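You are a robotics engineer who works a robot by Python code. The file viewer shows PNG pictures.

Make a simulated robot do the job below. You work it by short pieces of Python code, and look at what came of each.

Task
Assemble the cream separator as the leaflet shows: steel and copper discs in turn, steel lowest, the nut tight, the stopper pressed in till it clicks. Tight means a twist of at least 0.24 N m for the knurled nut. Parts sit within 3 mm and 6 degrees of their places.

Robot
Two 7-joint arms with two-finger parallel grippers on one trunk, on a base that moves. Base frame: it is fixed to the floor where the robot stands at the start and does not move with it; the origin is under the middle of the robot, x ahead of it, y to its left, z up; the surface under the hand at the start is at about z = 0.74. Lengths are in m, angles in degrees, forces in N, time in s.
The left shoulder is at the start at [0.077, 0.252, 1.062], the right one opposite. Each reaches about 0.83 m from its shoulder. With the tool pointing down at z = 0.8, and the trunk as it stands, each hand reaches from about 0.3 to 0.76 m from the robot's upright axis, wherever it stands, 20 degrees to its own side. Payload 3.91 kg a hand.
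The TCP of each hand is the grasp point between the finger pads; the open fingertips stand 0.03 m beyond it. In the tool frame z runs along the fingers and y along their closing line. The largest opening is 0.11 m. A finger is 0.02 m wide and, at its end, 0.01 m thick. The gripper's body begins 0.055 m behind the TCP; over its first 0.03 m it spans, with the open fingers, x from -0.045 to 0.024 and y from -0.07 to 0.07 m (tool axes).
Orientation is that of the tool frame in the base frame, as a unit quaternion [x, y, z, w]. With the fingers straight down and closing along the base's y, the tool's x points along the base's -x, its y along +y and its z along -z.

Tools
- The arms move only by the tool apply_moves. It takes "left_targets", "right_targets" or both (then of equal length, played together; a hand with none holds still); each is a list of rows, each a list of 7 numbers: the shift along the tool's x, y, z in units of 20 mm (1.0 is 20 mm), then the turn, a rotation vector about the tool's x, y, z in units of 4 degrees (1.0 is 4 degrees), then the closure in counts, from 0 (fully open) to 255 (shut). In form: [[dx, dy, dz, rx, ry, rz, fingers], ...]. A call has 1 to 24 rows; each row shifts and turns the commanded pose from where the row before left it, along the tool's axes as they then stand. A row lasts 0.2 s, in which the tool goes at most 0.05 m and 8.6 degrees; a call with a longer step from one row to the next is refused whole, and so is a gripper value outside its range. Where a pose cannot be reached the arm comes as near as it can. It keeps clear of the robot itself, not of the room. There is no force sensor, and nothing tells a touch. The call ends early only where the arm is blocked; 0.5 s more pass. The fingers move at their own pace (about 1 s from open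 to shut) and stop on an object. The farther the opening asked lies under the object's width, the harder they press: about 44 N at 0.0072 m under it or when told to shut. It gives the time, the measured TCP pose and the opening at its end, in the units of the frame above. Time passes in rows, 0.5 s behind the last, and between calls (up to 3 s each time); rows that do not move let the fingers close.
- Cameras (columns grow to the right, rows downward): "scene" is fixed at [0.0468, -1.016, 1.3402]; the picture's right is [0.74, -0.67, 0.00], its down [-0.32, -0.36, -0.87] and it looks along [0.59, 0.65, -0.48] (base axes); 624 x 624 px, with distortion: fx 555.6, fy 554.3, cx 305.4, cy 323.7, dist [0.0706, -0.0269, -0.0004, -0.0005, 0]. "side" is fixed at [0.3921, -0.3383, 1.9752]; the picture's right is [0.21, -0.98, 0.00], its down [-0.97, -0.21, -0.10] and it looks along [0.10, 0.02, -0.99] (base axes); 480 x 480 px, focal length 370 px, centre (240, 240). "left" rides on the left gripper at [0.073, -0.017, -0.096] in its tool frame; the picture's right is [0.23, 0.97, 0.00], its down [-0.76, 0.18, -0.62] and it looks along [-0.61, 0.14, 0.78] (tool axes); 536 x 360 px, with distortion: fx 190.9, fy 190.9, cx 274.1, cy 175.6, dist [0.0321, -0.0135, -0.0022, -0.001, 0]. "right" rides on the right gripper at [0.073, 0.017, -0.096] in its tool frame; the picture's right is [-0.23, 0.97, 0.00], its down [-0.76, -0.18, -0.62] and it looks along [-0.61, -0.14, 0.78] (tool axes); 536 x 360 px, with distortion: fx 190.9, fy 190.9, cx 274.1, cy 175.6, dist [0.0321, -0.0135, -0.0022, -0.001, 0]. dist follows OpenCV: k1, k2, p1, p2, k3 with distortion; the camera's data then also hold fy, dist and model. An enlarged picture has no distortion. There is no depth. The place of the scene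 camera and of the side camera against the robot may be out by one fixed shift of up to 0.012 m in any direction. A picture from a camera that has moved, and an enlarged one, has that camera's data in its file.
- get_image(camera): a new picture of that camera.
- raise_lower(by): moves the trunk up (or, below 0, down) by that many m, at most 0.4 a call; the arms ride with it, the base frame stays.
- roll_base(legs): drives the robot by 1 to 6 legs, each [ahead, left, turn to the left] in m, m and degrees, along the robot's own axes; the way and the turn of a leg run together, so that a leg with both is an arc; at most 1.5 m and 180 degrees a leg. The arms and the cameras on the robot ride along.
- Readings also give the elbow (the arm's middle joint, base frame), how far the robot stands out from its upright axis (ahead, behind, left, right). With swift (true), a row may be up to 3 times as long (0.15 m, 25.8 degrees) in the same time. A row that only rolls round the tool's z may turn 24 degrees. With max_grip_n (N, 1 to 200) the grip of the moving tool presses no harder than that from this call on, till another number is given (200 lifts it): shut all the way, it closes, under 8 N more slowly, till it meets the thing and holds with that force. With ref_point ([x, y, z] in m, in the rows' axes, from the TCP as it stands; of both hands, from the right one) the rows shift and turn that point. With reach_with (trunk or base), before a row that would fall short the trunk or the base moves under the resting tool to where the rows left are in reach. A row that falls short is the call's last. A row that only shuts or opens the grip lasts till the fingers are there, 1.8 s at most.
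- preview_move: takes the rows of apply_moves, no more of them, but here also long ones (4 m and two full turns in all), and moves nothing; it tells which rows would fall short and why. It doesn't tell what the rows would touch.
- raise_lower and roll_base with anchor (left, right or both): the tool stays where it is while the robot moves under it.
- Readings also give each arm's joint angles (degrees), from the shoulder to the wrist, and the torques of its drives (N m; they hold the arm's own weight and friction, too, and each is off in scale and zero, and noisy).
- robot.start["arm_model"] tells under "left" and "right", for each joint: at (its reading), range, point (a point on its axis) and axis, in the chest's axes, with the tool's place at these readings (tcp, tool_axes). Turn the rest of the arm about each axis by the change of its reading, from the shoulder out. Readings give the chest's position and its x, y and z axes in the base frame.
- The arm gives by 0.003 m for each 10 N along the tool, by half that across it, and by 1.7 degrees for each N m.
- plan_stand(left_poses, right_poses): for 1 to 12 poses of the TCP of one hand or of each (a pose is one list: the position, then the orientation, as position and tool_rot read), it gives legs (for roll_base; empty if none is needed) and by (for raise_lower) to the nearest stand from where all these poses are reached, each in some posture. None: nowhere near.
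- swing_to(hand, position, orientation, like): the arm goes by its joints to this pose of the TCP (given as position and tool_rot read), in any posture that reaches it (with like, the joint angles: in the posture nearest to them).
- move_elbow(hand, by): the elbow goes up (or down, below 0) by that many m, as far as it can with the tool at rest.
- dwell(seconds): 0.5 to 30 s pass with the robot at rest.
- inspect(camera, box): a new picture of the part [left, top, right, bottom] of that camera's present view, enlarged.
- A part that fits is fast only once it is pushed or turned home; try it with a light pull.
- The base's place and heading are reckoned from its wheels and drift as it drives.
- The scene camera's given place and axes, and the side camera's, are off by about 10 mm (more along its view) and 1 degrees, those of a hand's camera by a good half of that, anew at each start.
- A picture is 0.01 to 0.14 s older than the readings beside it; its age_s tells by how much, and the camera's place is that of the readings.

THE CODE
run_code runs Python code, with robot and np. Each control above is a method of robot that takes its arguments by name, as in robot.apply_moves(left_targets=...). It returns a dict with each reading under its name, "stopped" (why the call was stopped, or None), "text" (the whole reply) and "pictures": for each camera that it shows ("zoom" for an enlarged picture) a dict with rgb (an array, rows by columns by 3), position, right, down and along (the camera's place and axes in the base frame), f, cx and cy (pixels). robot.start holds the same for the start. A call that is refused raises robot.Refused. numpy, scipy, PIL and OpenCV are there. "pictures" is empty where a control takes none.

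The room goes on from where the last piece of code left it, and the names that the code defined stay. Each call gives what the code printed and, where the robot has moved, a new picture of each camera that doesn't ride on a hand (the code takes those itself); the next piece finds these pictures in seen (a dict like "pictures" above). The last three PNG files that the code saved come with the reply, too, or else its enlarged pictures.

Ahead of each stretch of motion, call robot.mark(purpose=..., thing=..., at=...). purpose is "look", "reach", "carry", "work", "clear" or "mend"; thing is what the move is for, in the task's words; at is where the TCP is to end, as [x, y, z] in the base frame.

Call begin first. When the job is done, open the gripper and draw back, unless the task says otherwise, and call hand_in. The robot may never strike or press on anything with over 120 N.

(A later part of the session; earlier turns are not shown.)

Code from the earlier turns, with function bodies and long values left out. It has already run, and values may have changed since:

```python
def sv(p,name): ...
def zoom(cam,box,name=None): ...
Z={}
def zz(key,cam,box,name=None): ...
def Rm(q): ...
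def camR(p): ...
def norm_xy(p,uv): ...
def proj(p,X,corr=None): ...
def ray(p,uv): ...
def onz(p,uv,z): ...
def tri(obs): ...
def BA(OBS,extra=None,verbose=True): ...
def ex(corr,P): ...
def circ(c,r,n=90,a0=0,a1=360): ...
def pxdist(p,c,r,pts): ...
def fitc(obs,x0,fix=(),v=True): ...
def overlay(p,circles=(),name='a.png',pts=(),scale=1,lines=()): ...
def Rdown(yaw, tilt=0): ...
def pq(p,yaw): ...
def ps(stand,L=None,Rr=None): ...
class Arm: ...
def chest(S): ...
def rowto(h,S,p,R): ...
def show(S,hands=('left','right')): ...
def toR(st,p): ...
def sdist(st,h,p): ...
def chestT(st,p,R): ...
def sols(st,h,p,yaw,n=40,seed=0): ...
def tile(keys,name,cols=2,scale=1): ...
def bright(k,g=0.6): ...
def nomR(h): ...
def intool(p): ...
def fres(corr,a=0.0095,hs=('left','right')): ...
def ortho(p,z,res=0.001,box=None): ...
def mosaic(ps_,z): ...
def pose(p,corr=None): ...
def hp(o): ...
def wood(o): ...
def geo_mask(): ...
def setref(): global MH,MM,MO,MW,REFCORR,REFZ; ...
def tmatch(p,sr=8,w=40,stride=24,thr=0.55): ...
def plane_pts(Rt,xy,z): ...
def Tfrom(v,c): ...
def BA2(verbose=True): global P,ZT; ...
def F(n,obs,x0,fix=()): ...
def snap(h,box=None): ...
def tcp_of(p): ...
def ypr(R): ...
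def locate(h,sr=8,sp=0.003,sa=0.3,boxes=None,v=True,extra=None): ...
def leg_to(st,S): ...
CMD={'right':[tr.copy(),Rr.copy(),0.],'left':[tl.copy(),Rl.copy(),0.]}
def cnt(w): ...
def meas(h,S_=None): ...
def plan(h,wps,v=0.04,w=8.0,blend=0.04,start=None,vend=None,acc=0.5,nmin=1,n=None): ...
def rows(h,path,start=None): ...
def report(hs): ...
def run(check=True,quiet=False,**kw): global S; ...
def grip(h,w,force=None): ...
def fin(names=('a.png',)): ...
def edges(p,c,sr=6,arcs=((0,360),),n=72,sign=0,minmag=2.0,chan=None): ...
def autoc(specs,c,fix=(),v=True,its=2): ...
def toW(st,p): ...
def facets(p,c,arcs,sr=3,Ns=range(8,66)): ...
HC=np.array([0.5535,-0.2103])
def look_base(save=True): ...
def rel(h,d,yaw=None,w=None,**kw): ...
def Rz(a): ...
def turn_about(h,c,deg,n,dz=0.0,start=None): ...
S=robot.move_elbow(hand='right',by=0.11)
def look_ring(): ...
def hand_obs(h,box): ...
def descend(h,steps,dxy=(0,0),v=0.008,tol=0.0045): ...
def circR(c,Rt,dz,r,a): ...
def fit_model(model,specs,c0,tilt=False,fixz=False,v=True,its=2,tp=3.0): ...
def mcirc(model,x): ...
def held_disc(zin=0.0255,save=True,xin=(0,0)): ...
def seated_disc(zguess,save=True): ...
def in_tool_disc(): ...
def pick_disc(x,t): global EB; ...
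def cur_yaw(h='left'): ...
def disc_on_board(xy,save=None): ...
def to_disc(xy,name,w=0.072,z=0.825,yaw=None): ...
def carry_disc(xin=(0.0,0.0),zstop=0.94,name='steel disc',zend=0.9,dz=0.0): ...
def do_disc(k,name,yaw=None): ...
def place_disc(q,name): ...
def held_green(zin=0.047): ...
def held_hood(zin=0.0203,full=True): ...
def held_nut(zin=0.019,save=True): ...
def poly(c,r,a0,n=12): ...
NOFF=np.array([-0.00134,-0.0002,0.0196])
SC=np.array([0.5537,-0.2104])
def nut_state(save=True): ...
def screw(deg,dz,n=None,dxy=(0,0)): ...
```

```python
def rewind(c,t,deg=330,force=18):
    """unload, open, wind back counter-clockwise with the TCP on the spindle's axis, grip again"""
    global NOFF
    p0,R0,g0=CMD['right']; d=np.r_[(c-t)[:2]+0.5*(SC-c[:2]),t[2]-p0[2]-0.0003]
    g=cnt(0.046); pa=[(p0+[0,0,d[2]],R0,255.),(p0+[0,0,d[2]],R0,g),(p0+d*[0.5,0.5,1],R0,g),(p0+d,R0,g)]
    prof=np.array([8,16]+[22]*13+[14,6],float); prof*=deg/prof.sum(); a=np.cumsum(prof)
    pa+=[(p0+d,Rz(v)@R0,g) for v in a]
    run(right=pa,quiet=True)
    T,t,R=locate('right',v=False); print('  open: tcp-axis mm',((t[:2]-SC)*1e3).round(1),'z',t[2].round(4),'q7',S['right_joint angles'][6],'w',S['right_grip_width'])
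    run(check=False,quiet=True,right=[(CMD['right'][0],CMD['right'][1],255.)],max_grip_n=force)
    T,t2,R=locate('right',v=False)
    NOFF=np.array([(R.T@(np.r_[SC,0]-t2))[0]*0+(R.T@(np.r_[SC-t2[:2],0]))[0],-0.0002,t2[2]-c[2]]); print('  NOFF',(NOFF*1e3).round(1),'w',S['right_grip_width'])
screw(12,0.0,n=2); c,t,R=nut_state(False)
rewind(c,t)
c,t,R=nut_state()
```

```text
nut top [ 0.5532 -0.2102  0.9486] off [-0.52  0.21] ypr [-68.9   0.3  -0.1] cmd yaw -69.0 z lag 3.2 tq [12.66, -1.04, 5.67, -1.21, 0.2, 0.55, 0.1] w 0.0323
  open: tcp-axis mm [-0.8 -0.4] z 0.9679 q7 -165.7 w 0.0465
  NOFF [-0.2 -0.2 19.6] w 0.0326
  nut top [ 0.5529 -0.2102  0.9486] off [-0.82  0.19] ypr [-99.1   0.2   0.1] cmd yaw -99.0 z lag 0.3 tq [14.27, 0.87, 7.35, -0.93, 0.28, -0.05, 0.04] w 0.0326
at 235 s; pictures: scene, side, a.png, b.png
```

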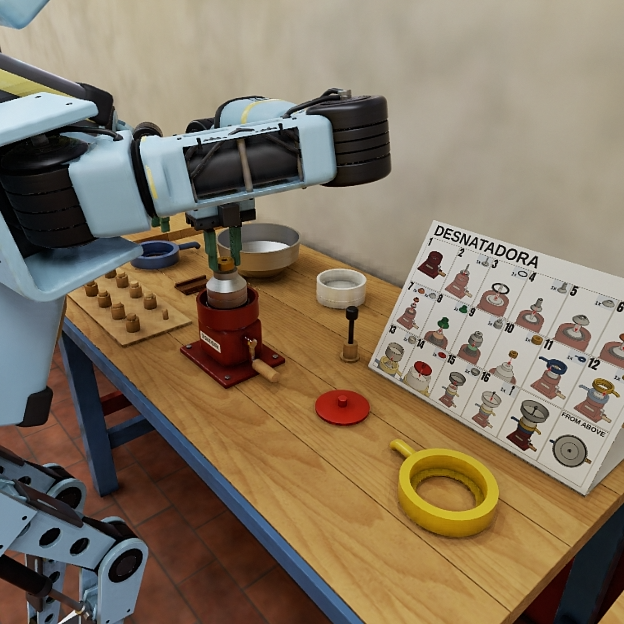

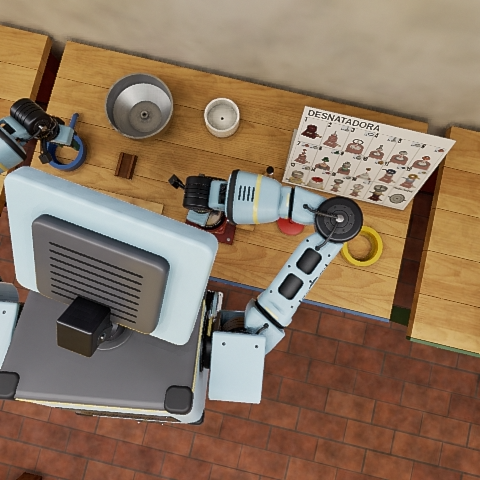

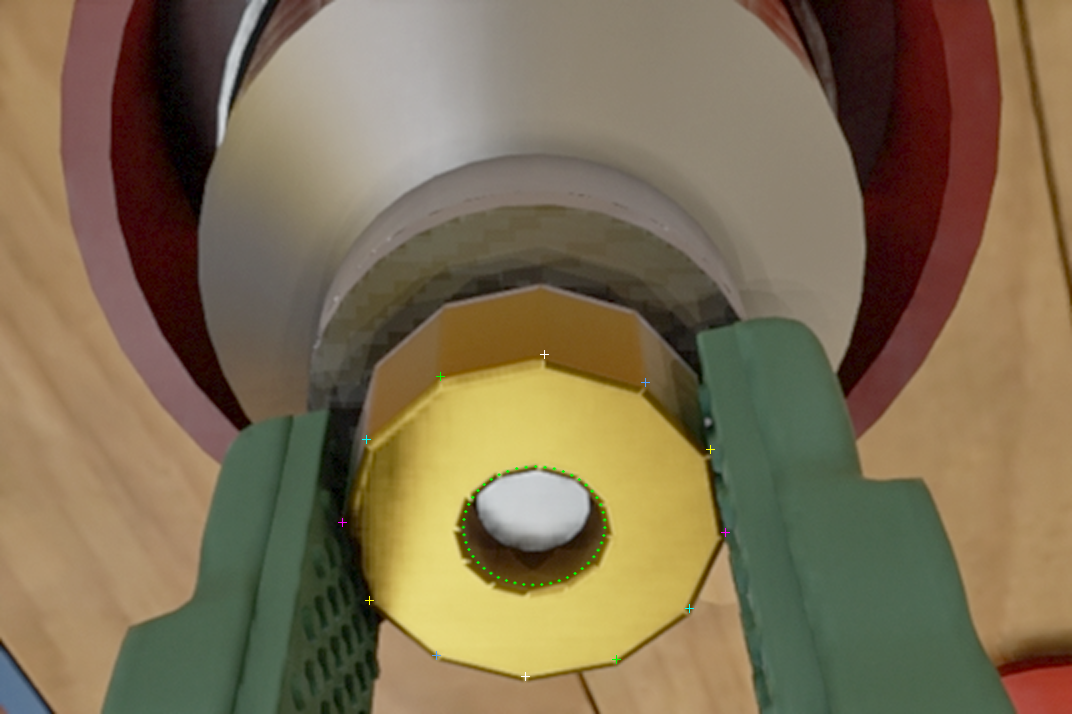

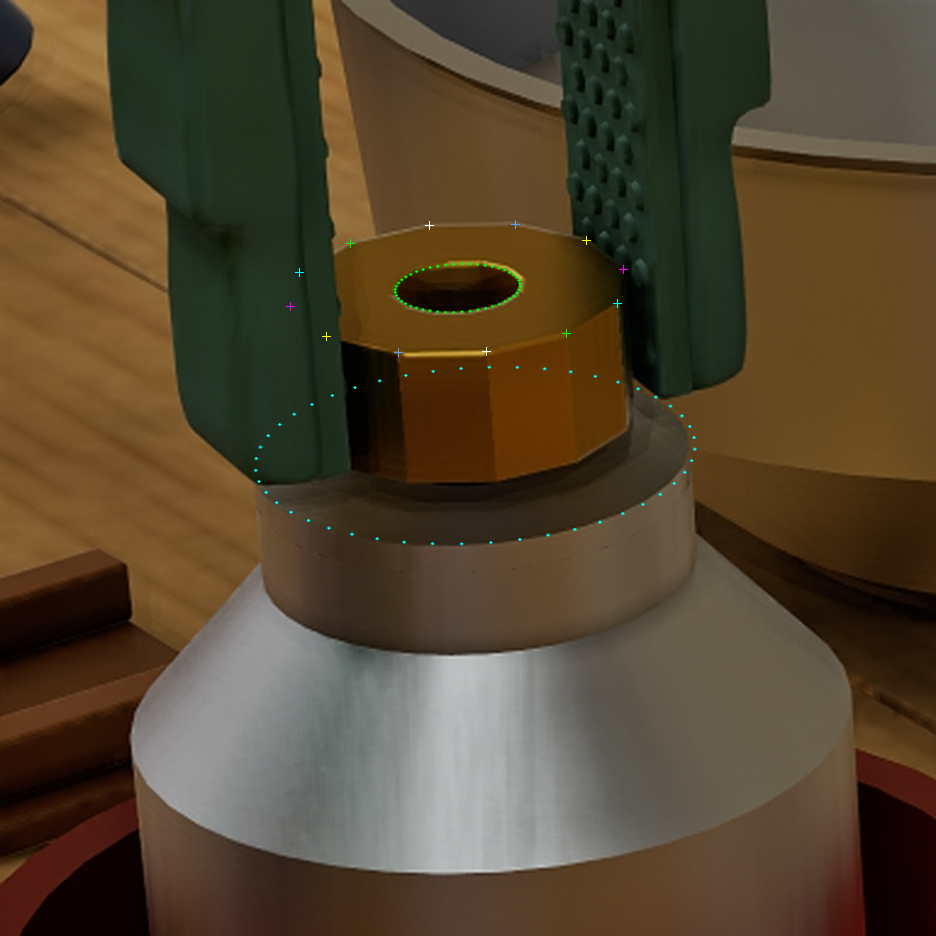

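```python
NOFF=np.array([-0.0007,-0.0002,0.0196])
def stroke(deg,dz,step=14,dxy=(0,0)):
    n=int(np.ceil(deg/step)); p0,R0,g=CMD['right']
    pa=[(p0+np.r_[np.array(dxy)*min(1,k/3),dz*k/n],Rz(-deg*k/n)@R0,g) for k in range(1,n+1)]
    try: run(right=pa,quiet=True)
    except robot.Refused as e:
        print('refused',e); screw(deg,dz,dxy=dxy)
for i in range(3):
    stroke(110,-0.00055-(0.001 if i==0 else 0),dxy=(0.0005,0) if i==0 else (0,0)); c,t,R=nut_state()
    if abs(S['right_joint torques'][6])>0.25: break
```

```text
nut top [ 0.5532 -0.211   0.9481] off [-0.55 -0.59] ypr [151.    0.1   0.3] cmd yaw 151.0 z lag 1.3 tq [13.87, 0.65, 6.3, -2.01, -0.22, -0.38, 0.13] w 0.0326
  nut top [ 0.5529 -0.2108  0.9476] off [-0.83 -0.4 ] ypr [40.9  0.4  0. ] cmd yaw 41.0 z lag 1.4 tq [14.87, 0.13, 7.16, -1.82, 0.16, -0.06, 0.1] w 0.0326
  nut top [ 0.5538 -0.2109  0.9471] off [ 0.14 -0.46] ypr [-68.8  -0.1   0.1] cmd yaw -69.0 z lag 1.5 tq [13.32, 0.86, 5.95, -1.93, -0.19, -0.12, 0.07] w 0.0326
at 241 s; pictures: scene, side, a.png, b.png
```

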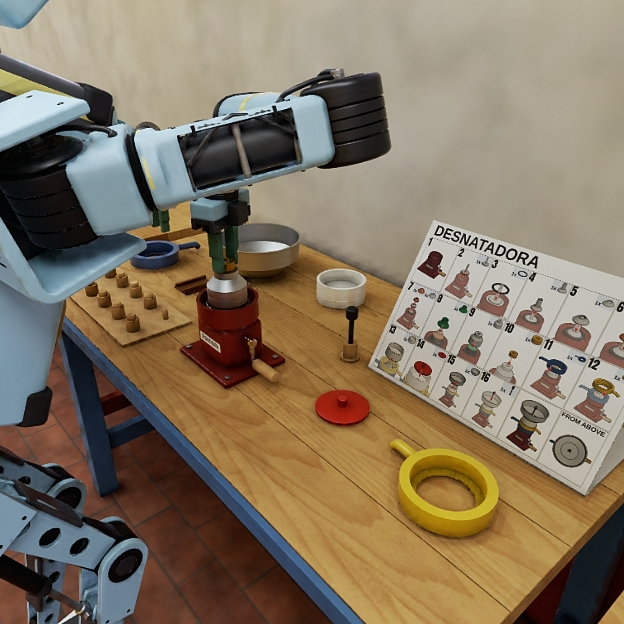

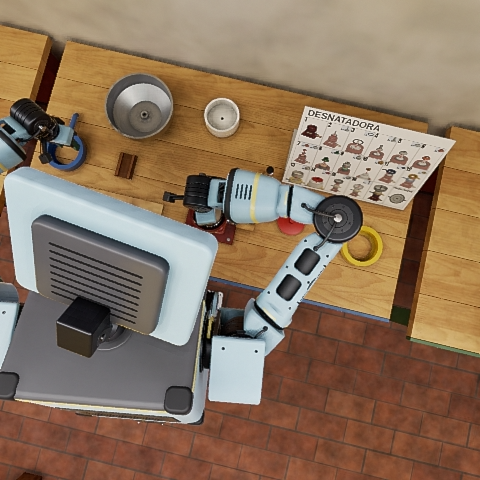

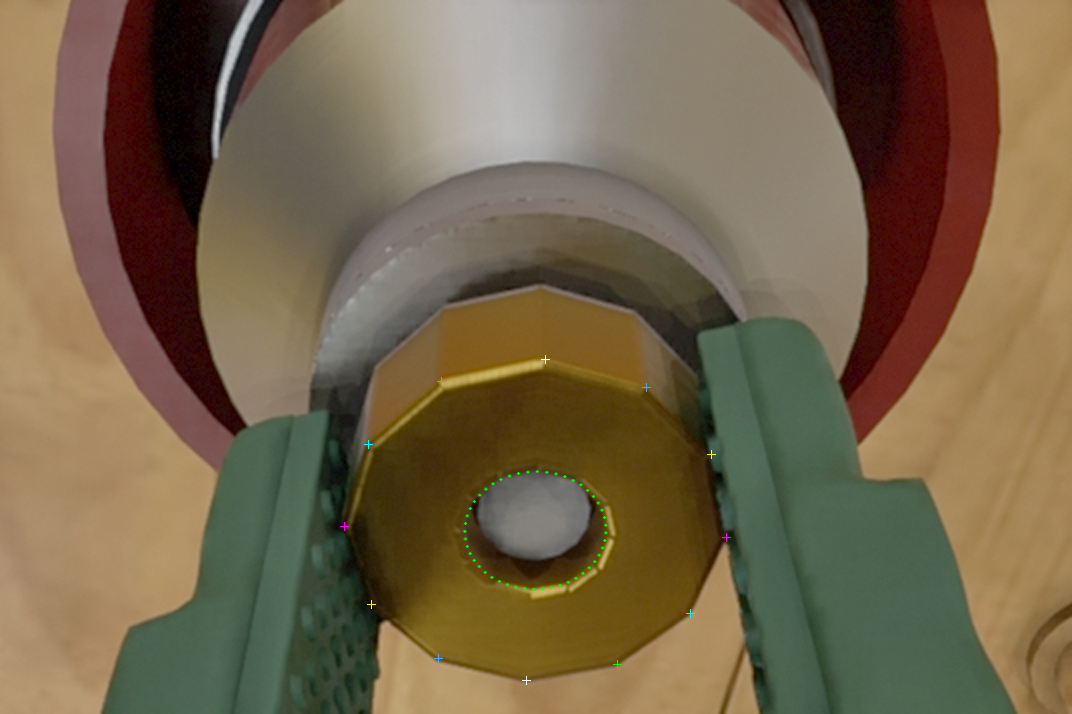

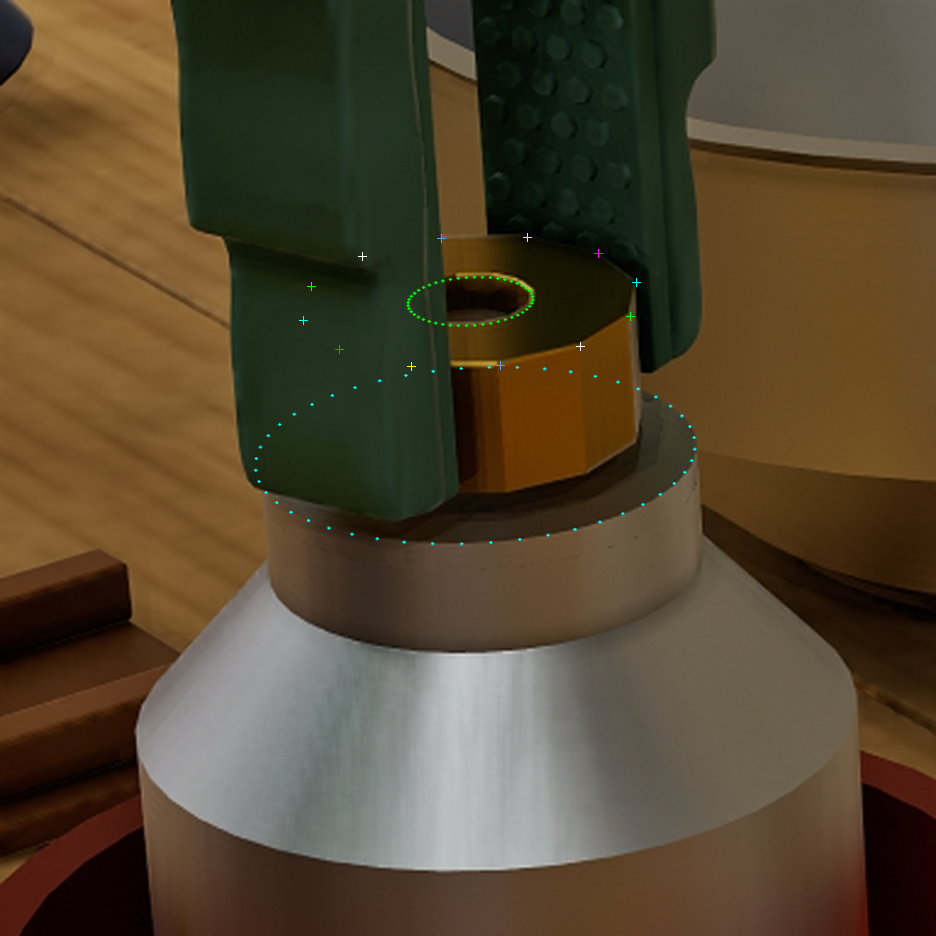

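```python
rewind(c,t); NOFF[0]-=0.0004
for i in range(2):
    stroke(165,-0.0008-(0.001 if i==0 else 0)); c,t,R=nut_state()
    if abs(S['right_joint torques'][6])>0.25: break
```

```text
open: tcp-axis mm [ 0.7 -0.7] z 0.9665 q7 -166.1 w 0.0454
  NOFF [ 0.5 -0.2 19.3] w 0.0325
  nut top [ 0.553  -0.2112  0.9465] off [-0.67 -0.83] ypr [96.   0.1  0. ] cmd yaw 96.0 z lag 1.2 tq [14.91, 1.17, 5.87, -1.3, -0.08, -0.64, 0.08] w 0.0325
  nut top [ 0.5534 -0.211   0.9458] off [-0.32 -0.58] ypr [-69.3   0.    0.2] cmd yaw -69.0 z lag 1.2 tq [13.75, -0.43, 5.85, -1.37, 0.35, -0.06, 0.07] w 0.0325
at 252 s; pictures: scene, side, a.png, b.png
```

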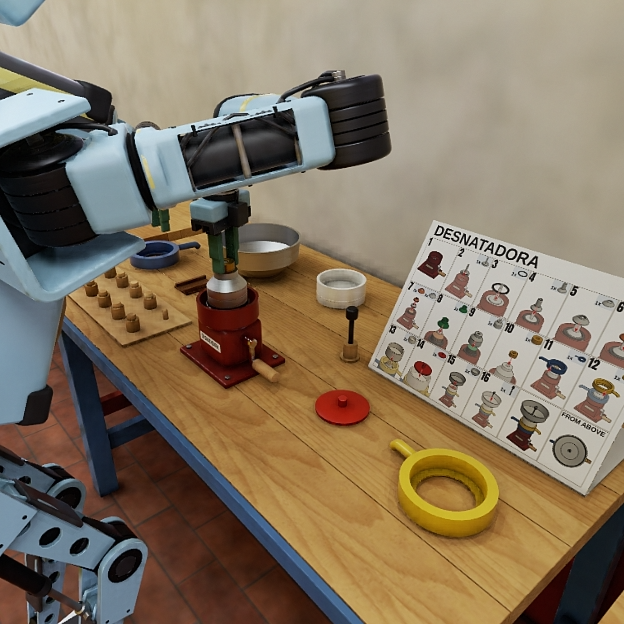

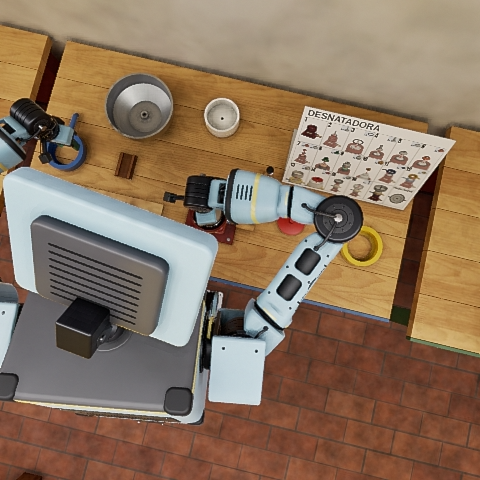

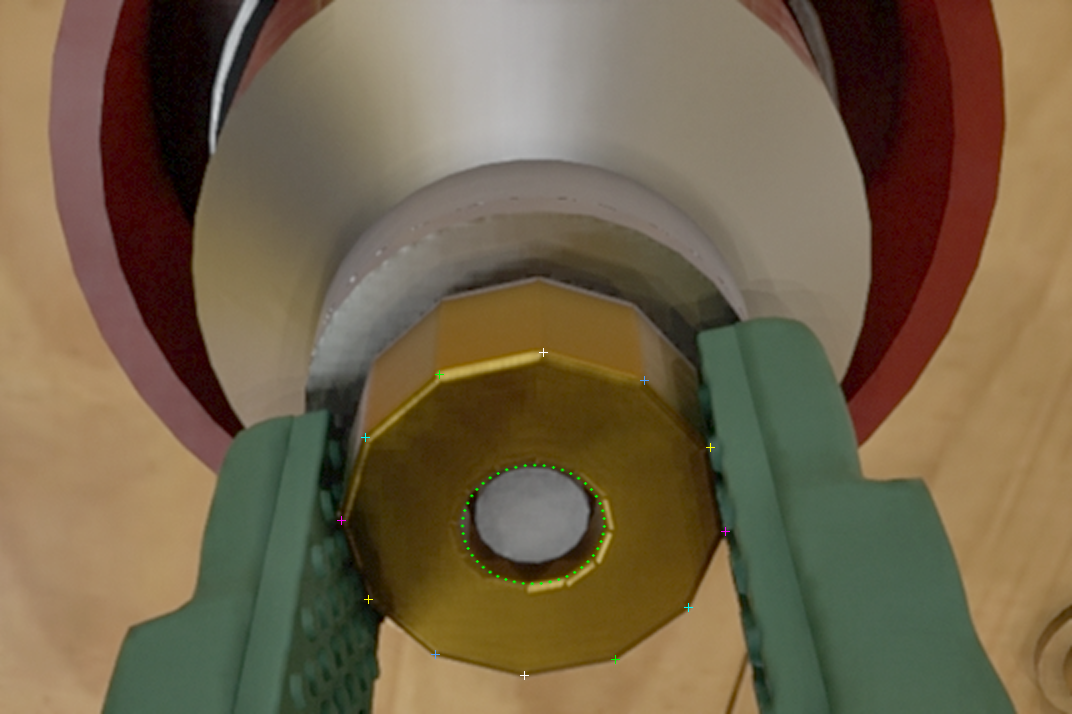

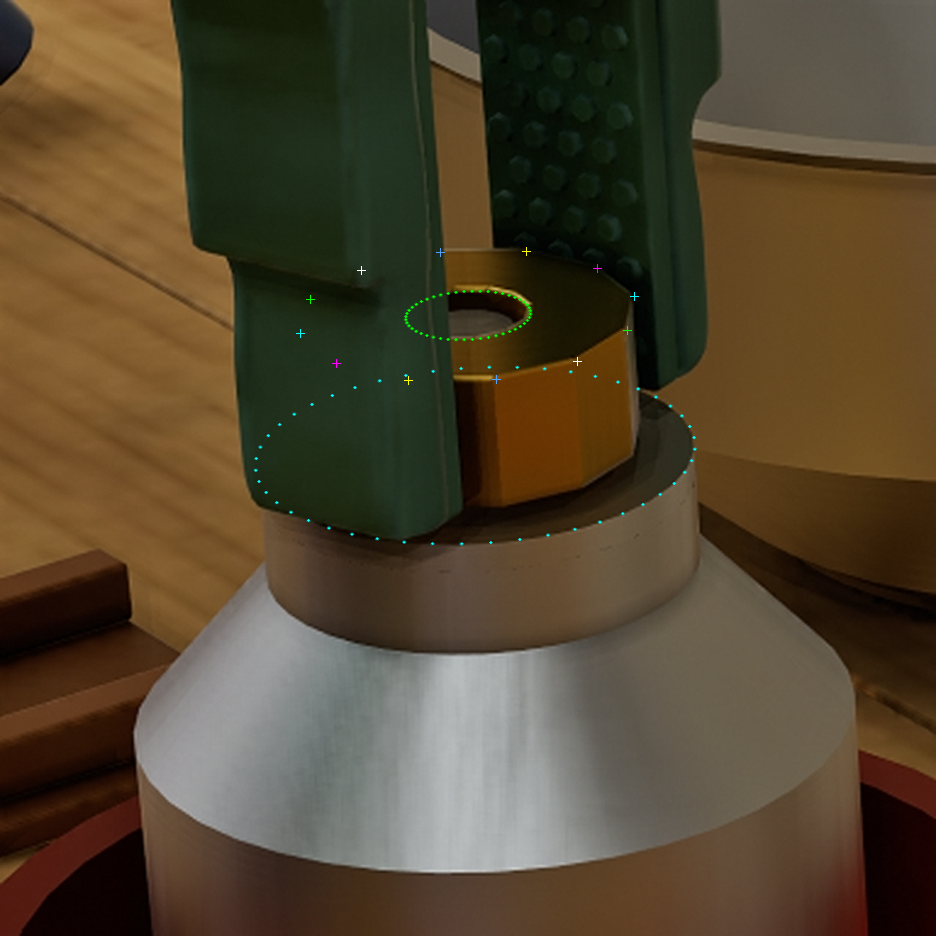

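```python
rewind(c,t); NOFF[0]-=0.0004
for i,dg in enumerate([150,70,55,55]):
    stroke(dg,-0.0015*dg/360-(0.001 if i==0 else 0),step=12); c,t,R=nut_state()
    if abs(S['right_joint torques'][6])>0.2: break
```

```text
open: tcp-axis mm [ 0.2 -0.2] z 0.9649 q7 -166.0 w 0.0463
  NOFF [ 0.2 -0.2 18.2] w 0.0325
  nut top [ 0.5531 -0.211   0.9454] off [-0.58 -0.63] ypr [111.    0.    0.2] cmd yaw 111.0 z lag 0.5 tq [14.68, 1.39, 7.17, -1.86, -0.01, -0.62, 0.09] w 0.0325
  nut top [ 0.5529 -0.2115  0.945 ] off [-0.76 -1.09] ypr [40.9 -0.   0.2] cmd yaw 41.0 z lag 0.4 tq [14.63, 0.98, 6.93, -1.19, 0.31, -0.75, 0.04] w 0.0325
  nut top [ 0.5531 -0.2102  0.9447] off [-0.64  0.25] ypr [-14.2   0.1  -0.1] cmd yaw -14.0 z lag 0.3 tq [14.28, 0.78, 7.47, -1.24, 0.02, -0.09, 0.08] w 0.0325
  nut top [ 0.5537 -0.211   0.9445] off [-0.03 -0.62] ypr [-68.9  -0.1   0.1] cmd yaw -69.0 z lag 0.3 tq [14.94, -0.23, 7.92, -1.48, 0.14, -0.05, 0.08] w 0.0325
at 265 s; pictures: scene, side, a.png, b.png
```

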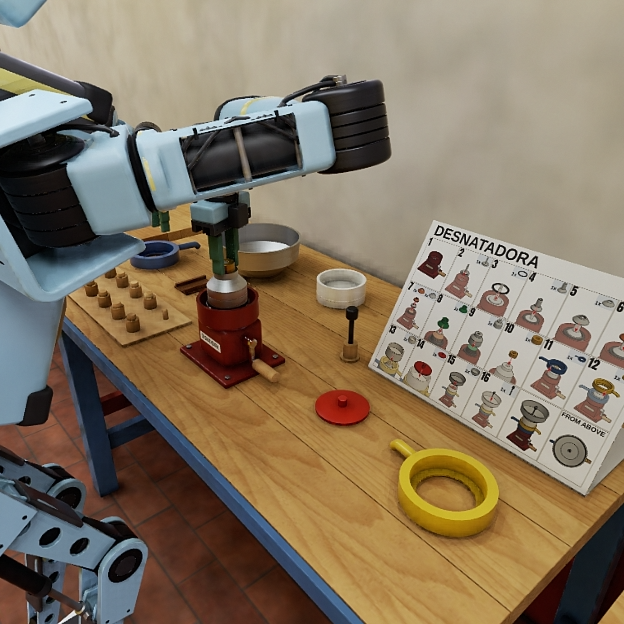

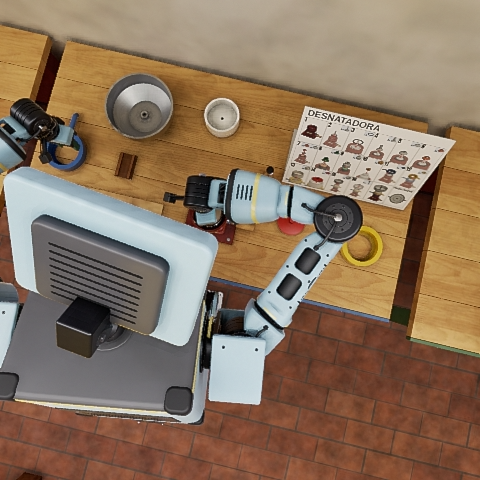

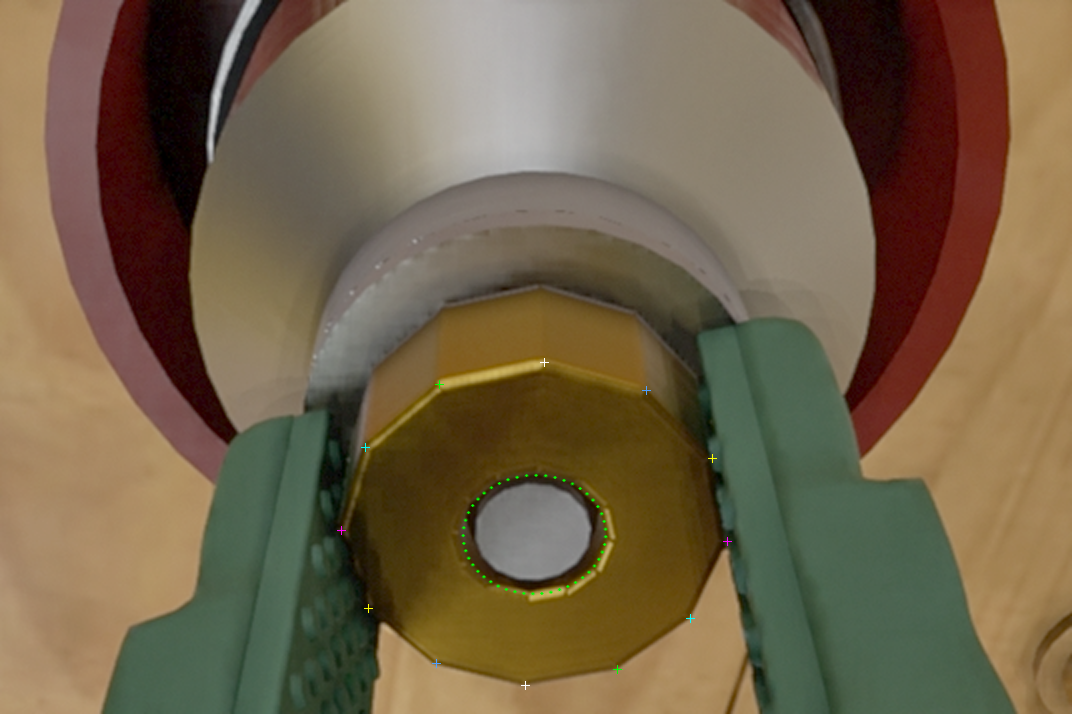

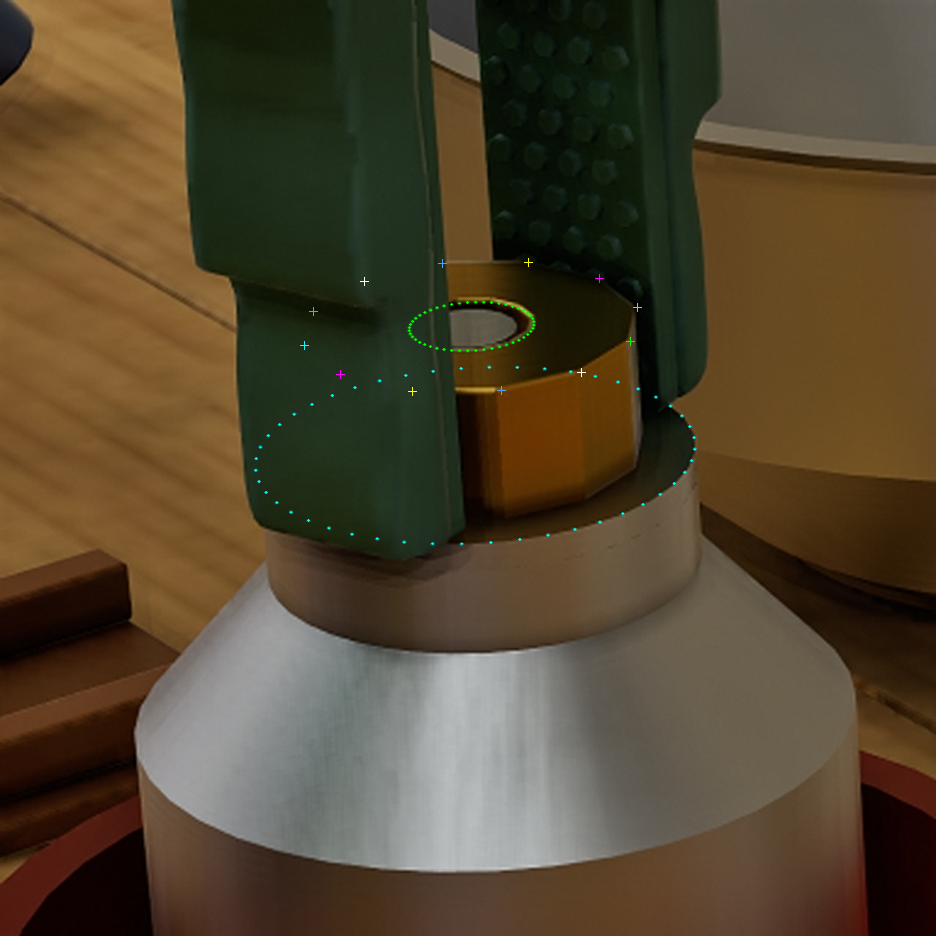

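```python
rewind(c,t+[0,0,0.0008],deg=300,force=20); NOFF[0]-=0.0004
tot=0
for i in range(12):
    dg=50 if i==0 else 20
    stroke(dg,-0.0015*dg/360-(0.001 if i==0 else 0),step=8); tot+=dg
    tq=S['right_joint torques'][6]; yl=ypr(meas('right')[1])[0]-cur_yaw('right')
    print(tot,'tq7',tq,'yaw lag',round(yl,2),'w',S['right_grip_width'])
    if abs(tq)>0.22 or S['right_grip_width']>0.033: break
c,t,R=nut_state()
```

```text
open: tcp-axis mm [ 0.1 -0.1] z 0.9639 q7 -135.9 w 0.0452
  NOFF [-0.  -0.2 19.5] w 0.0324
50 tq7 0.05 yaw lag -0.2 w 0.0324
70 tq7 0.09 yaw lag -0.34 w 0.0324
90 tq7 0.12 yaw lag -0.26 w 0.0324
110 tq7 0.08 yaw lag 0.33 w 0.0324
130 tq7 0.21 yaw lag -0.13 w 0.0324
150 tq7 0.4 yaw lag 0.24 w 0.0331
  nut top [ 0.5531 -0.211   0.9434] off [-0.57 -0.62] ypr [81.1  0.2  0.1] cmd yaw 81.0 z lag 1.3 tq [13.42, 0.27, 6.45, -1.81, 0.16, 0.05, 0.4] w 0.0331
at 277 s; pictures: scene, side, a.png, b.png
```

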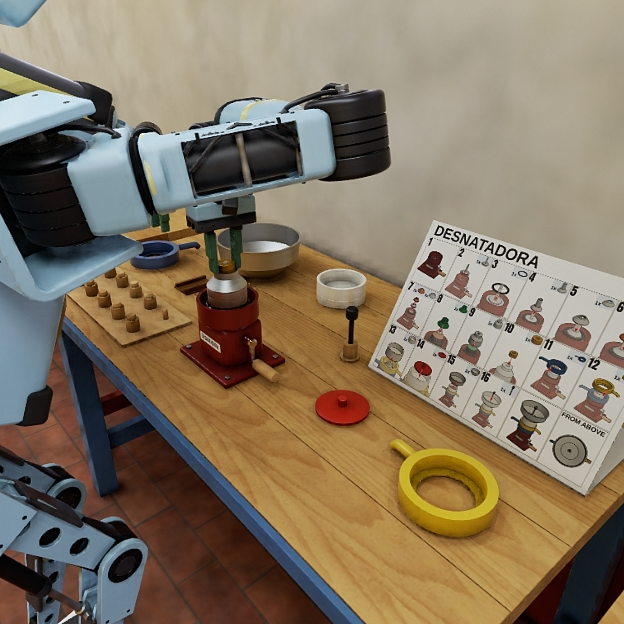

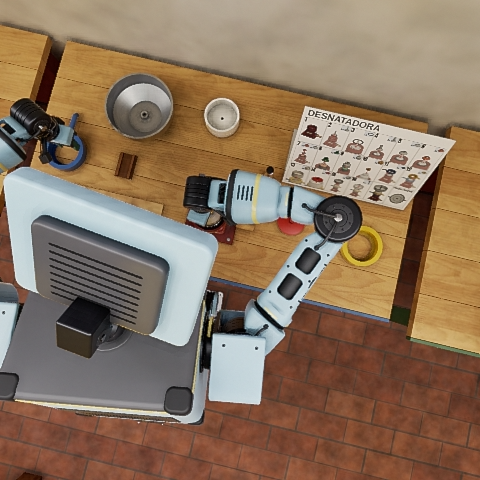

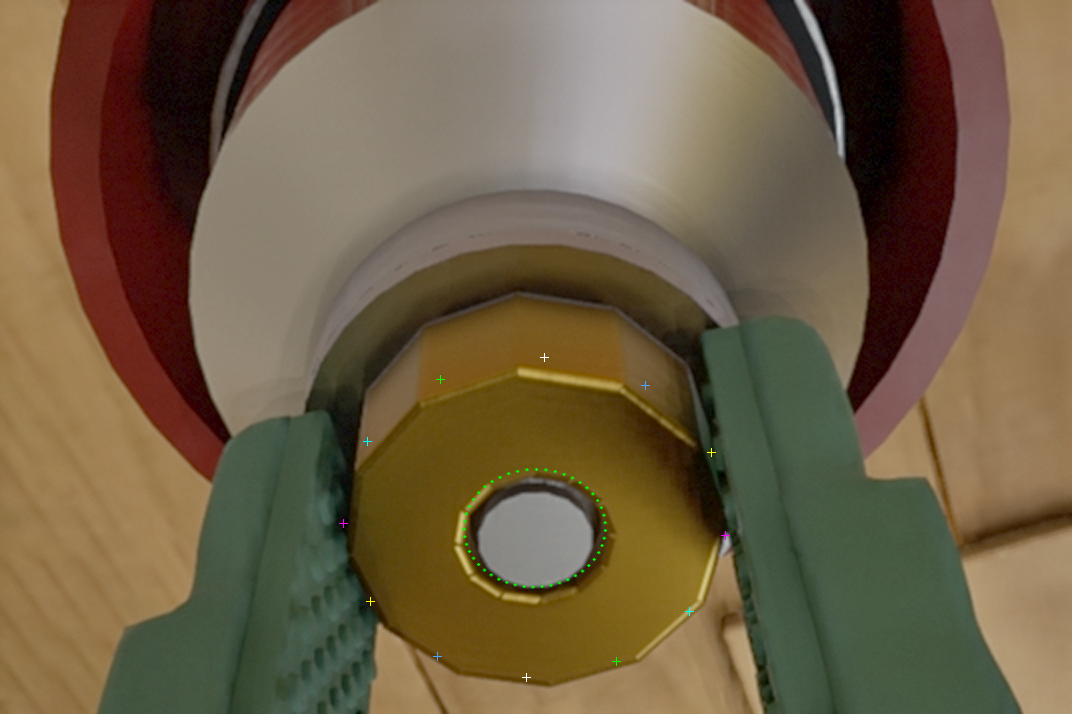

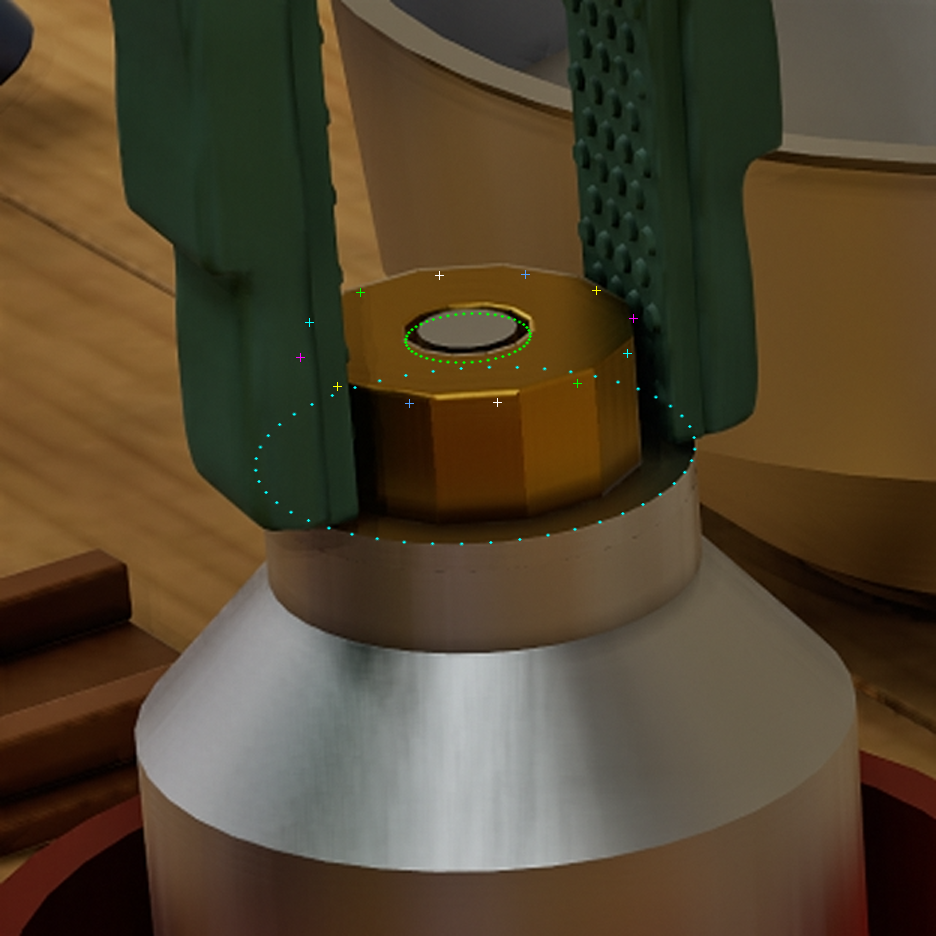

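```python
run(check=False,quiet=True,right=[(CMD['right'][0],CMD['right'][1],255.)]*2,max_grip_n=30)
print('tq7',S['right_joint torques'][6],'w',S['right_grip_width'])
for i in range(4):
    stroke(4,0.0,step=2)
    tq=S['right_joint torques'][6]; yl=ypr(meas('right')[1])[0]-cur_yaw('right')
    print('tq7',tq,'yaw lag',round(yl,2),'w',S['right_grip_width'])
    if abs(tq)>0.52: break
c,t,R=nut_state()
```

```text
tq7 0.12 w 0.033
tq7 0.37 yaw lag 0.5 w 0.0333
tq7 0.34 yaw lag 0.58 w 0.0331
tq7 0.23 yaw lag 0.22 w 0.0331
tq7 0.17 yaw lag 0.09 w 0.0328
  nut top [ 0.5529 -0.2111  0.9433] off [-0.8  -0.71] ypr [65.1  0.1 -0.1] cmd yaw 65.0 z lag 1.3 tq [15.1, -0.08, 7.57, -1.79, -0.13, 0.26, 0.17] w 0.0328
at 281 s; pictures: scene, side, a.png, b.png
```

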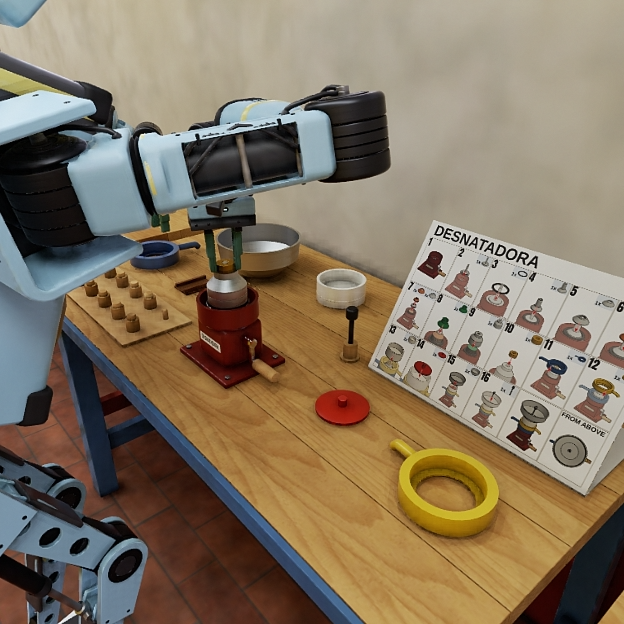

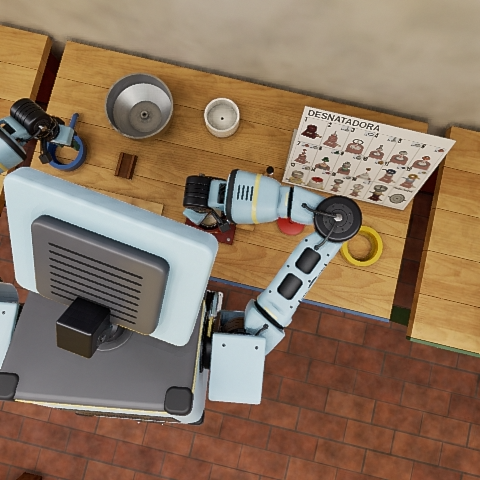

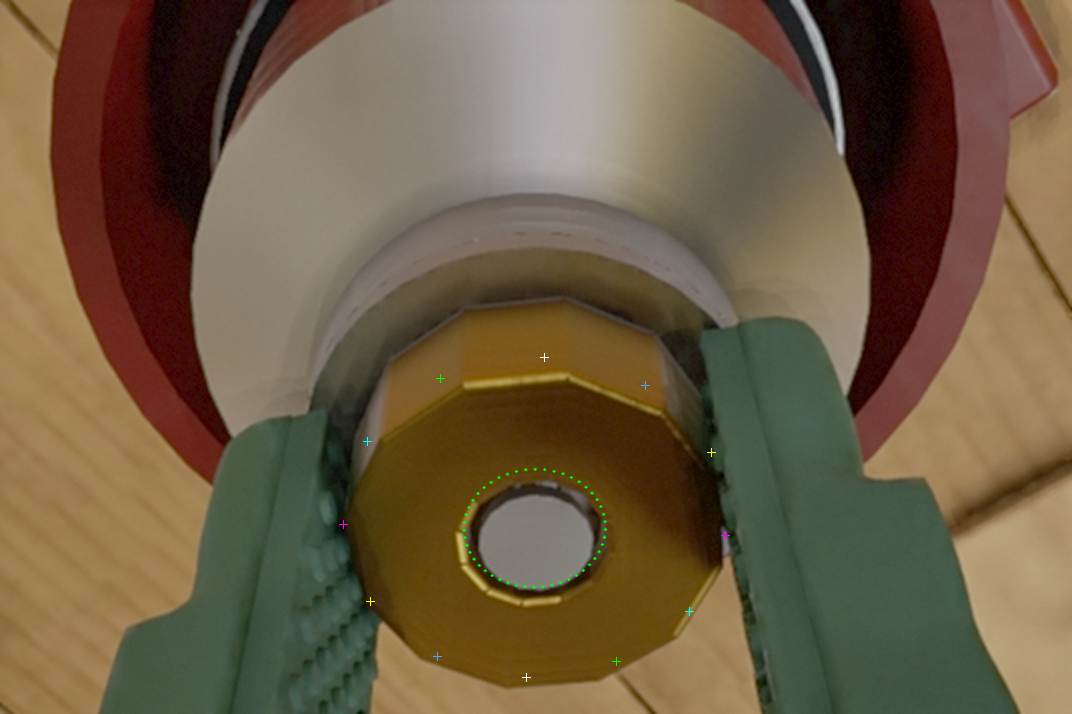

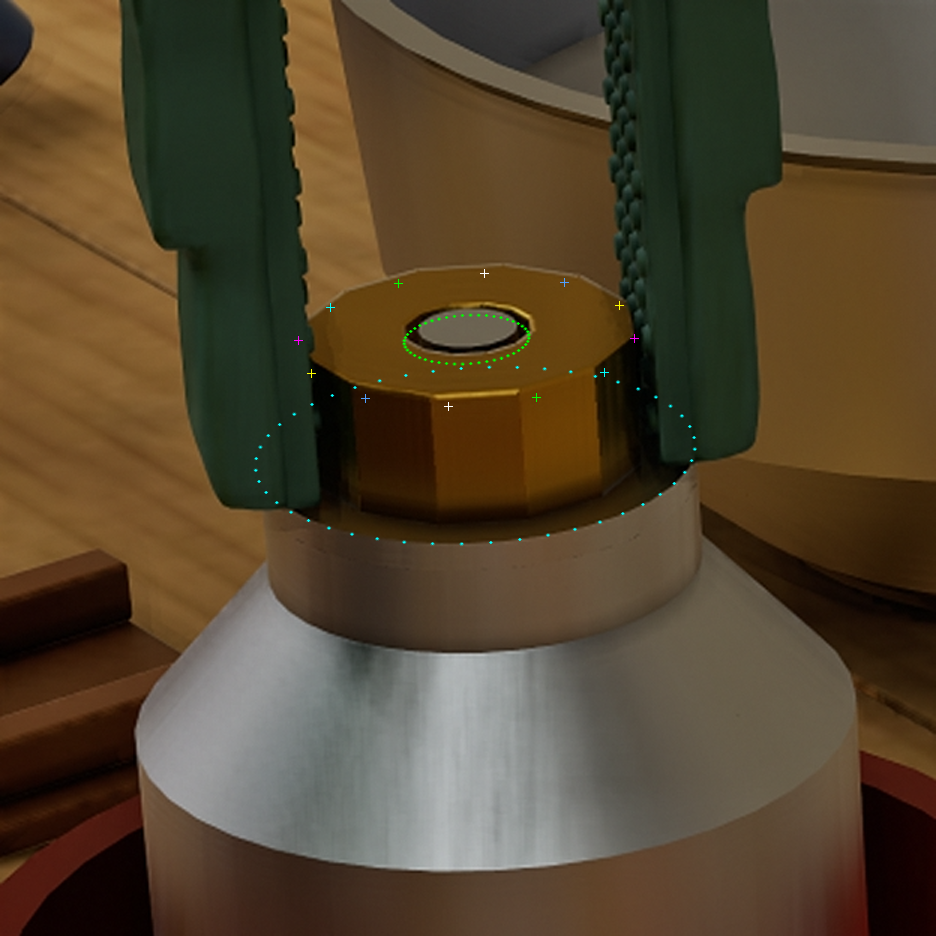

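```python
for i,dg in enumerate([6,2,2,2]):
    stroke(dg,0.0,step=2)
    tq=S['right_joint torques'][6]; yl=ypr(meas('right')[1])[0]-cur_yaw('right')
    print('tq7',tq,'yaw lag',round(yl,2),'w',S['right_grip_width'])
    if abs(tq)>0.52: break
c,t,R=nut_state()
```

```text
tq7 0.32 yaw lag 0.33 w 0.0323
tq7 0.47 yaw lag 0.9 w 0.0324
tq7 0.54 yaw lag 0.44 w 0.0324
  nut top [ 0.5525 -0.2114  0.9433] off [-1.17 -0.97] ypr [55.6  0.1  0.1] cmd yaw 55.0 z lag 1.2 tq [14.55, 0.6, 7.47, -1.89, 0.23, 0.11, 0.54] w 0.0324
at 283 s; pictures: scene, side, a.png, b.png
```

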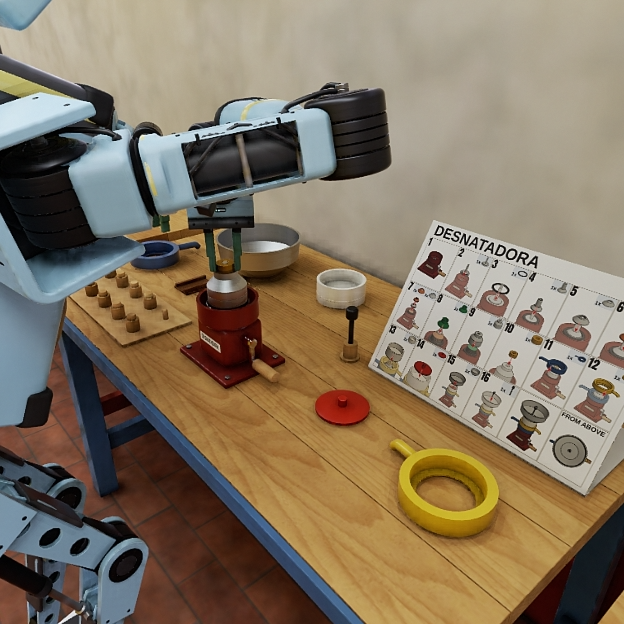

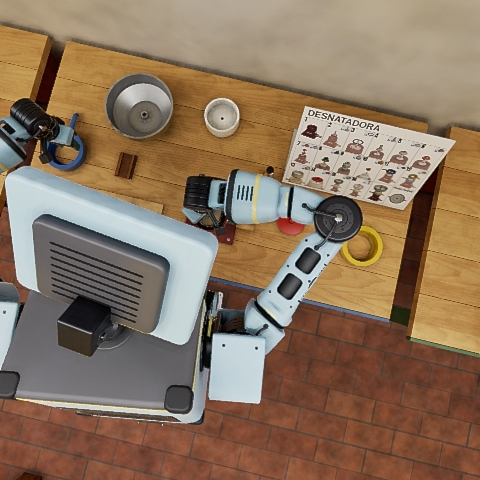

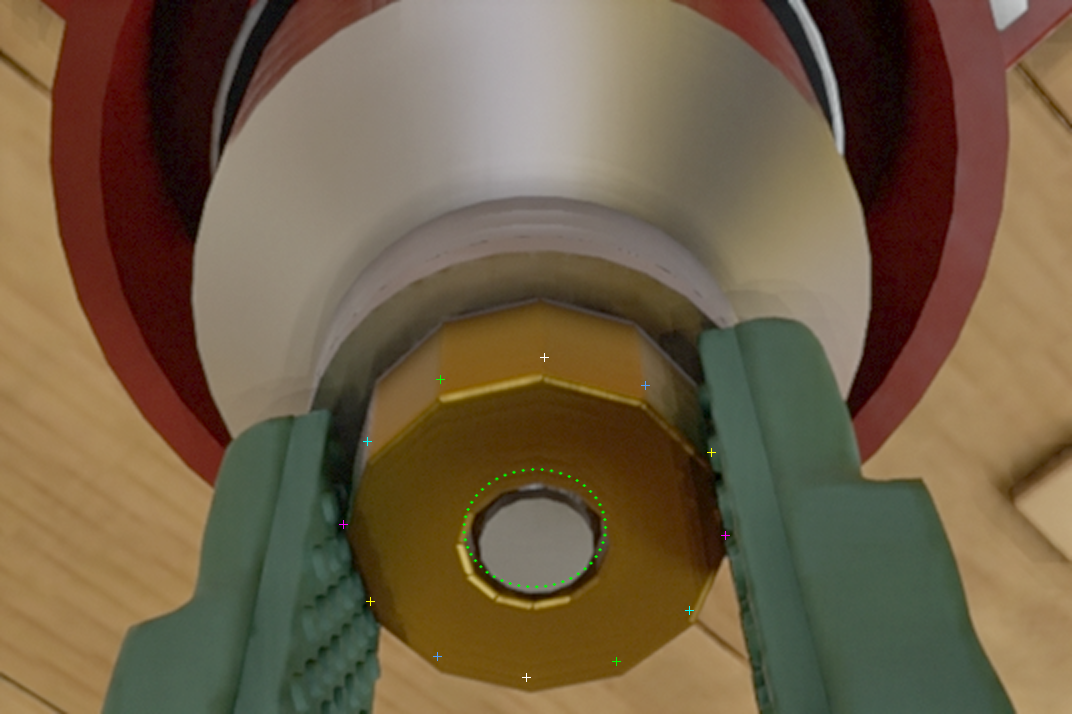

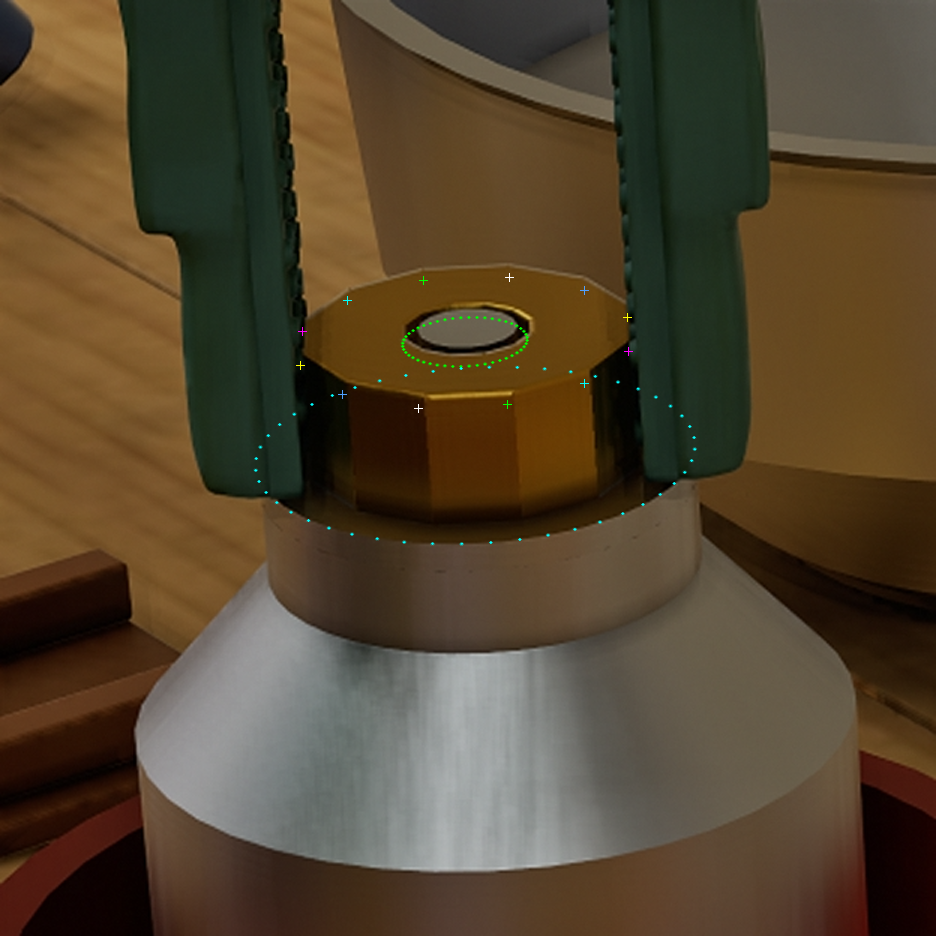

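```python
p,t,R=hand_obs('left',[220,30,460,190]); Z['bl']=p
sx=zz('x','scene',[120,215,210,305])
bo=autoc([(bright(p,0.8),dict(sr=12,arcs=((20,160),))),(Z['L3'],dict(sr=4,arcs=((10,80),(120,240)))),(sx,dict(sr=5,arcs=((30,130),(160,330))))],[0.668,0.321,0.7765,0.066],its=3)
bi=autoc([(bright(p,0.8),dict(sr=8,arcs=((110,280),))),(sx,dict(sr=4))],[*bo[:3],0.0514],its=3)
overlay(bright(p,0.8),[bo,bi,[*bo[:2],0.7477,0.066],[*bo[:2],0.75,0.04]],'a.png',scale=2); overlay(sx,[bo,bi,[*bo[:2],0.7477,0.066]],'b.png',scale=1.5)
zz('y','scene',[380,425,510,555],'c.png')
```

```text
locate left n 35 med 0.13 d [ 1.6 -2.3  1.7] [ 0.03 -0.07 -0.37] tcpW [0.6676 0.2613 0.8819] [-0.23  0.25  0.08] tcpO [0.6685 0.2628 0.88  ]
x (624, 624, 3) 3858.9 1280.1 752.7
[0.6688 0.3198 0.7771 0.0655] rms 0.5
[0.6688 0.3199 0.7771 0.0515] rms 0.43
y (624, 624, 3) 2692.0 -357.4 -486.6
at 283 s; pictures: a.png, b.png, c.png
```

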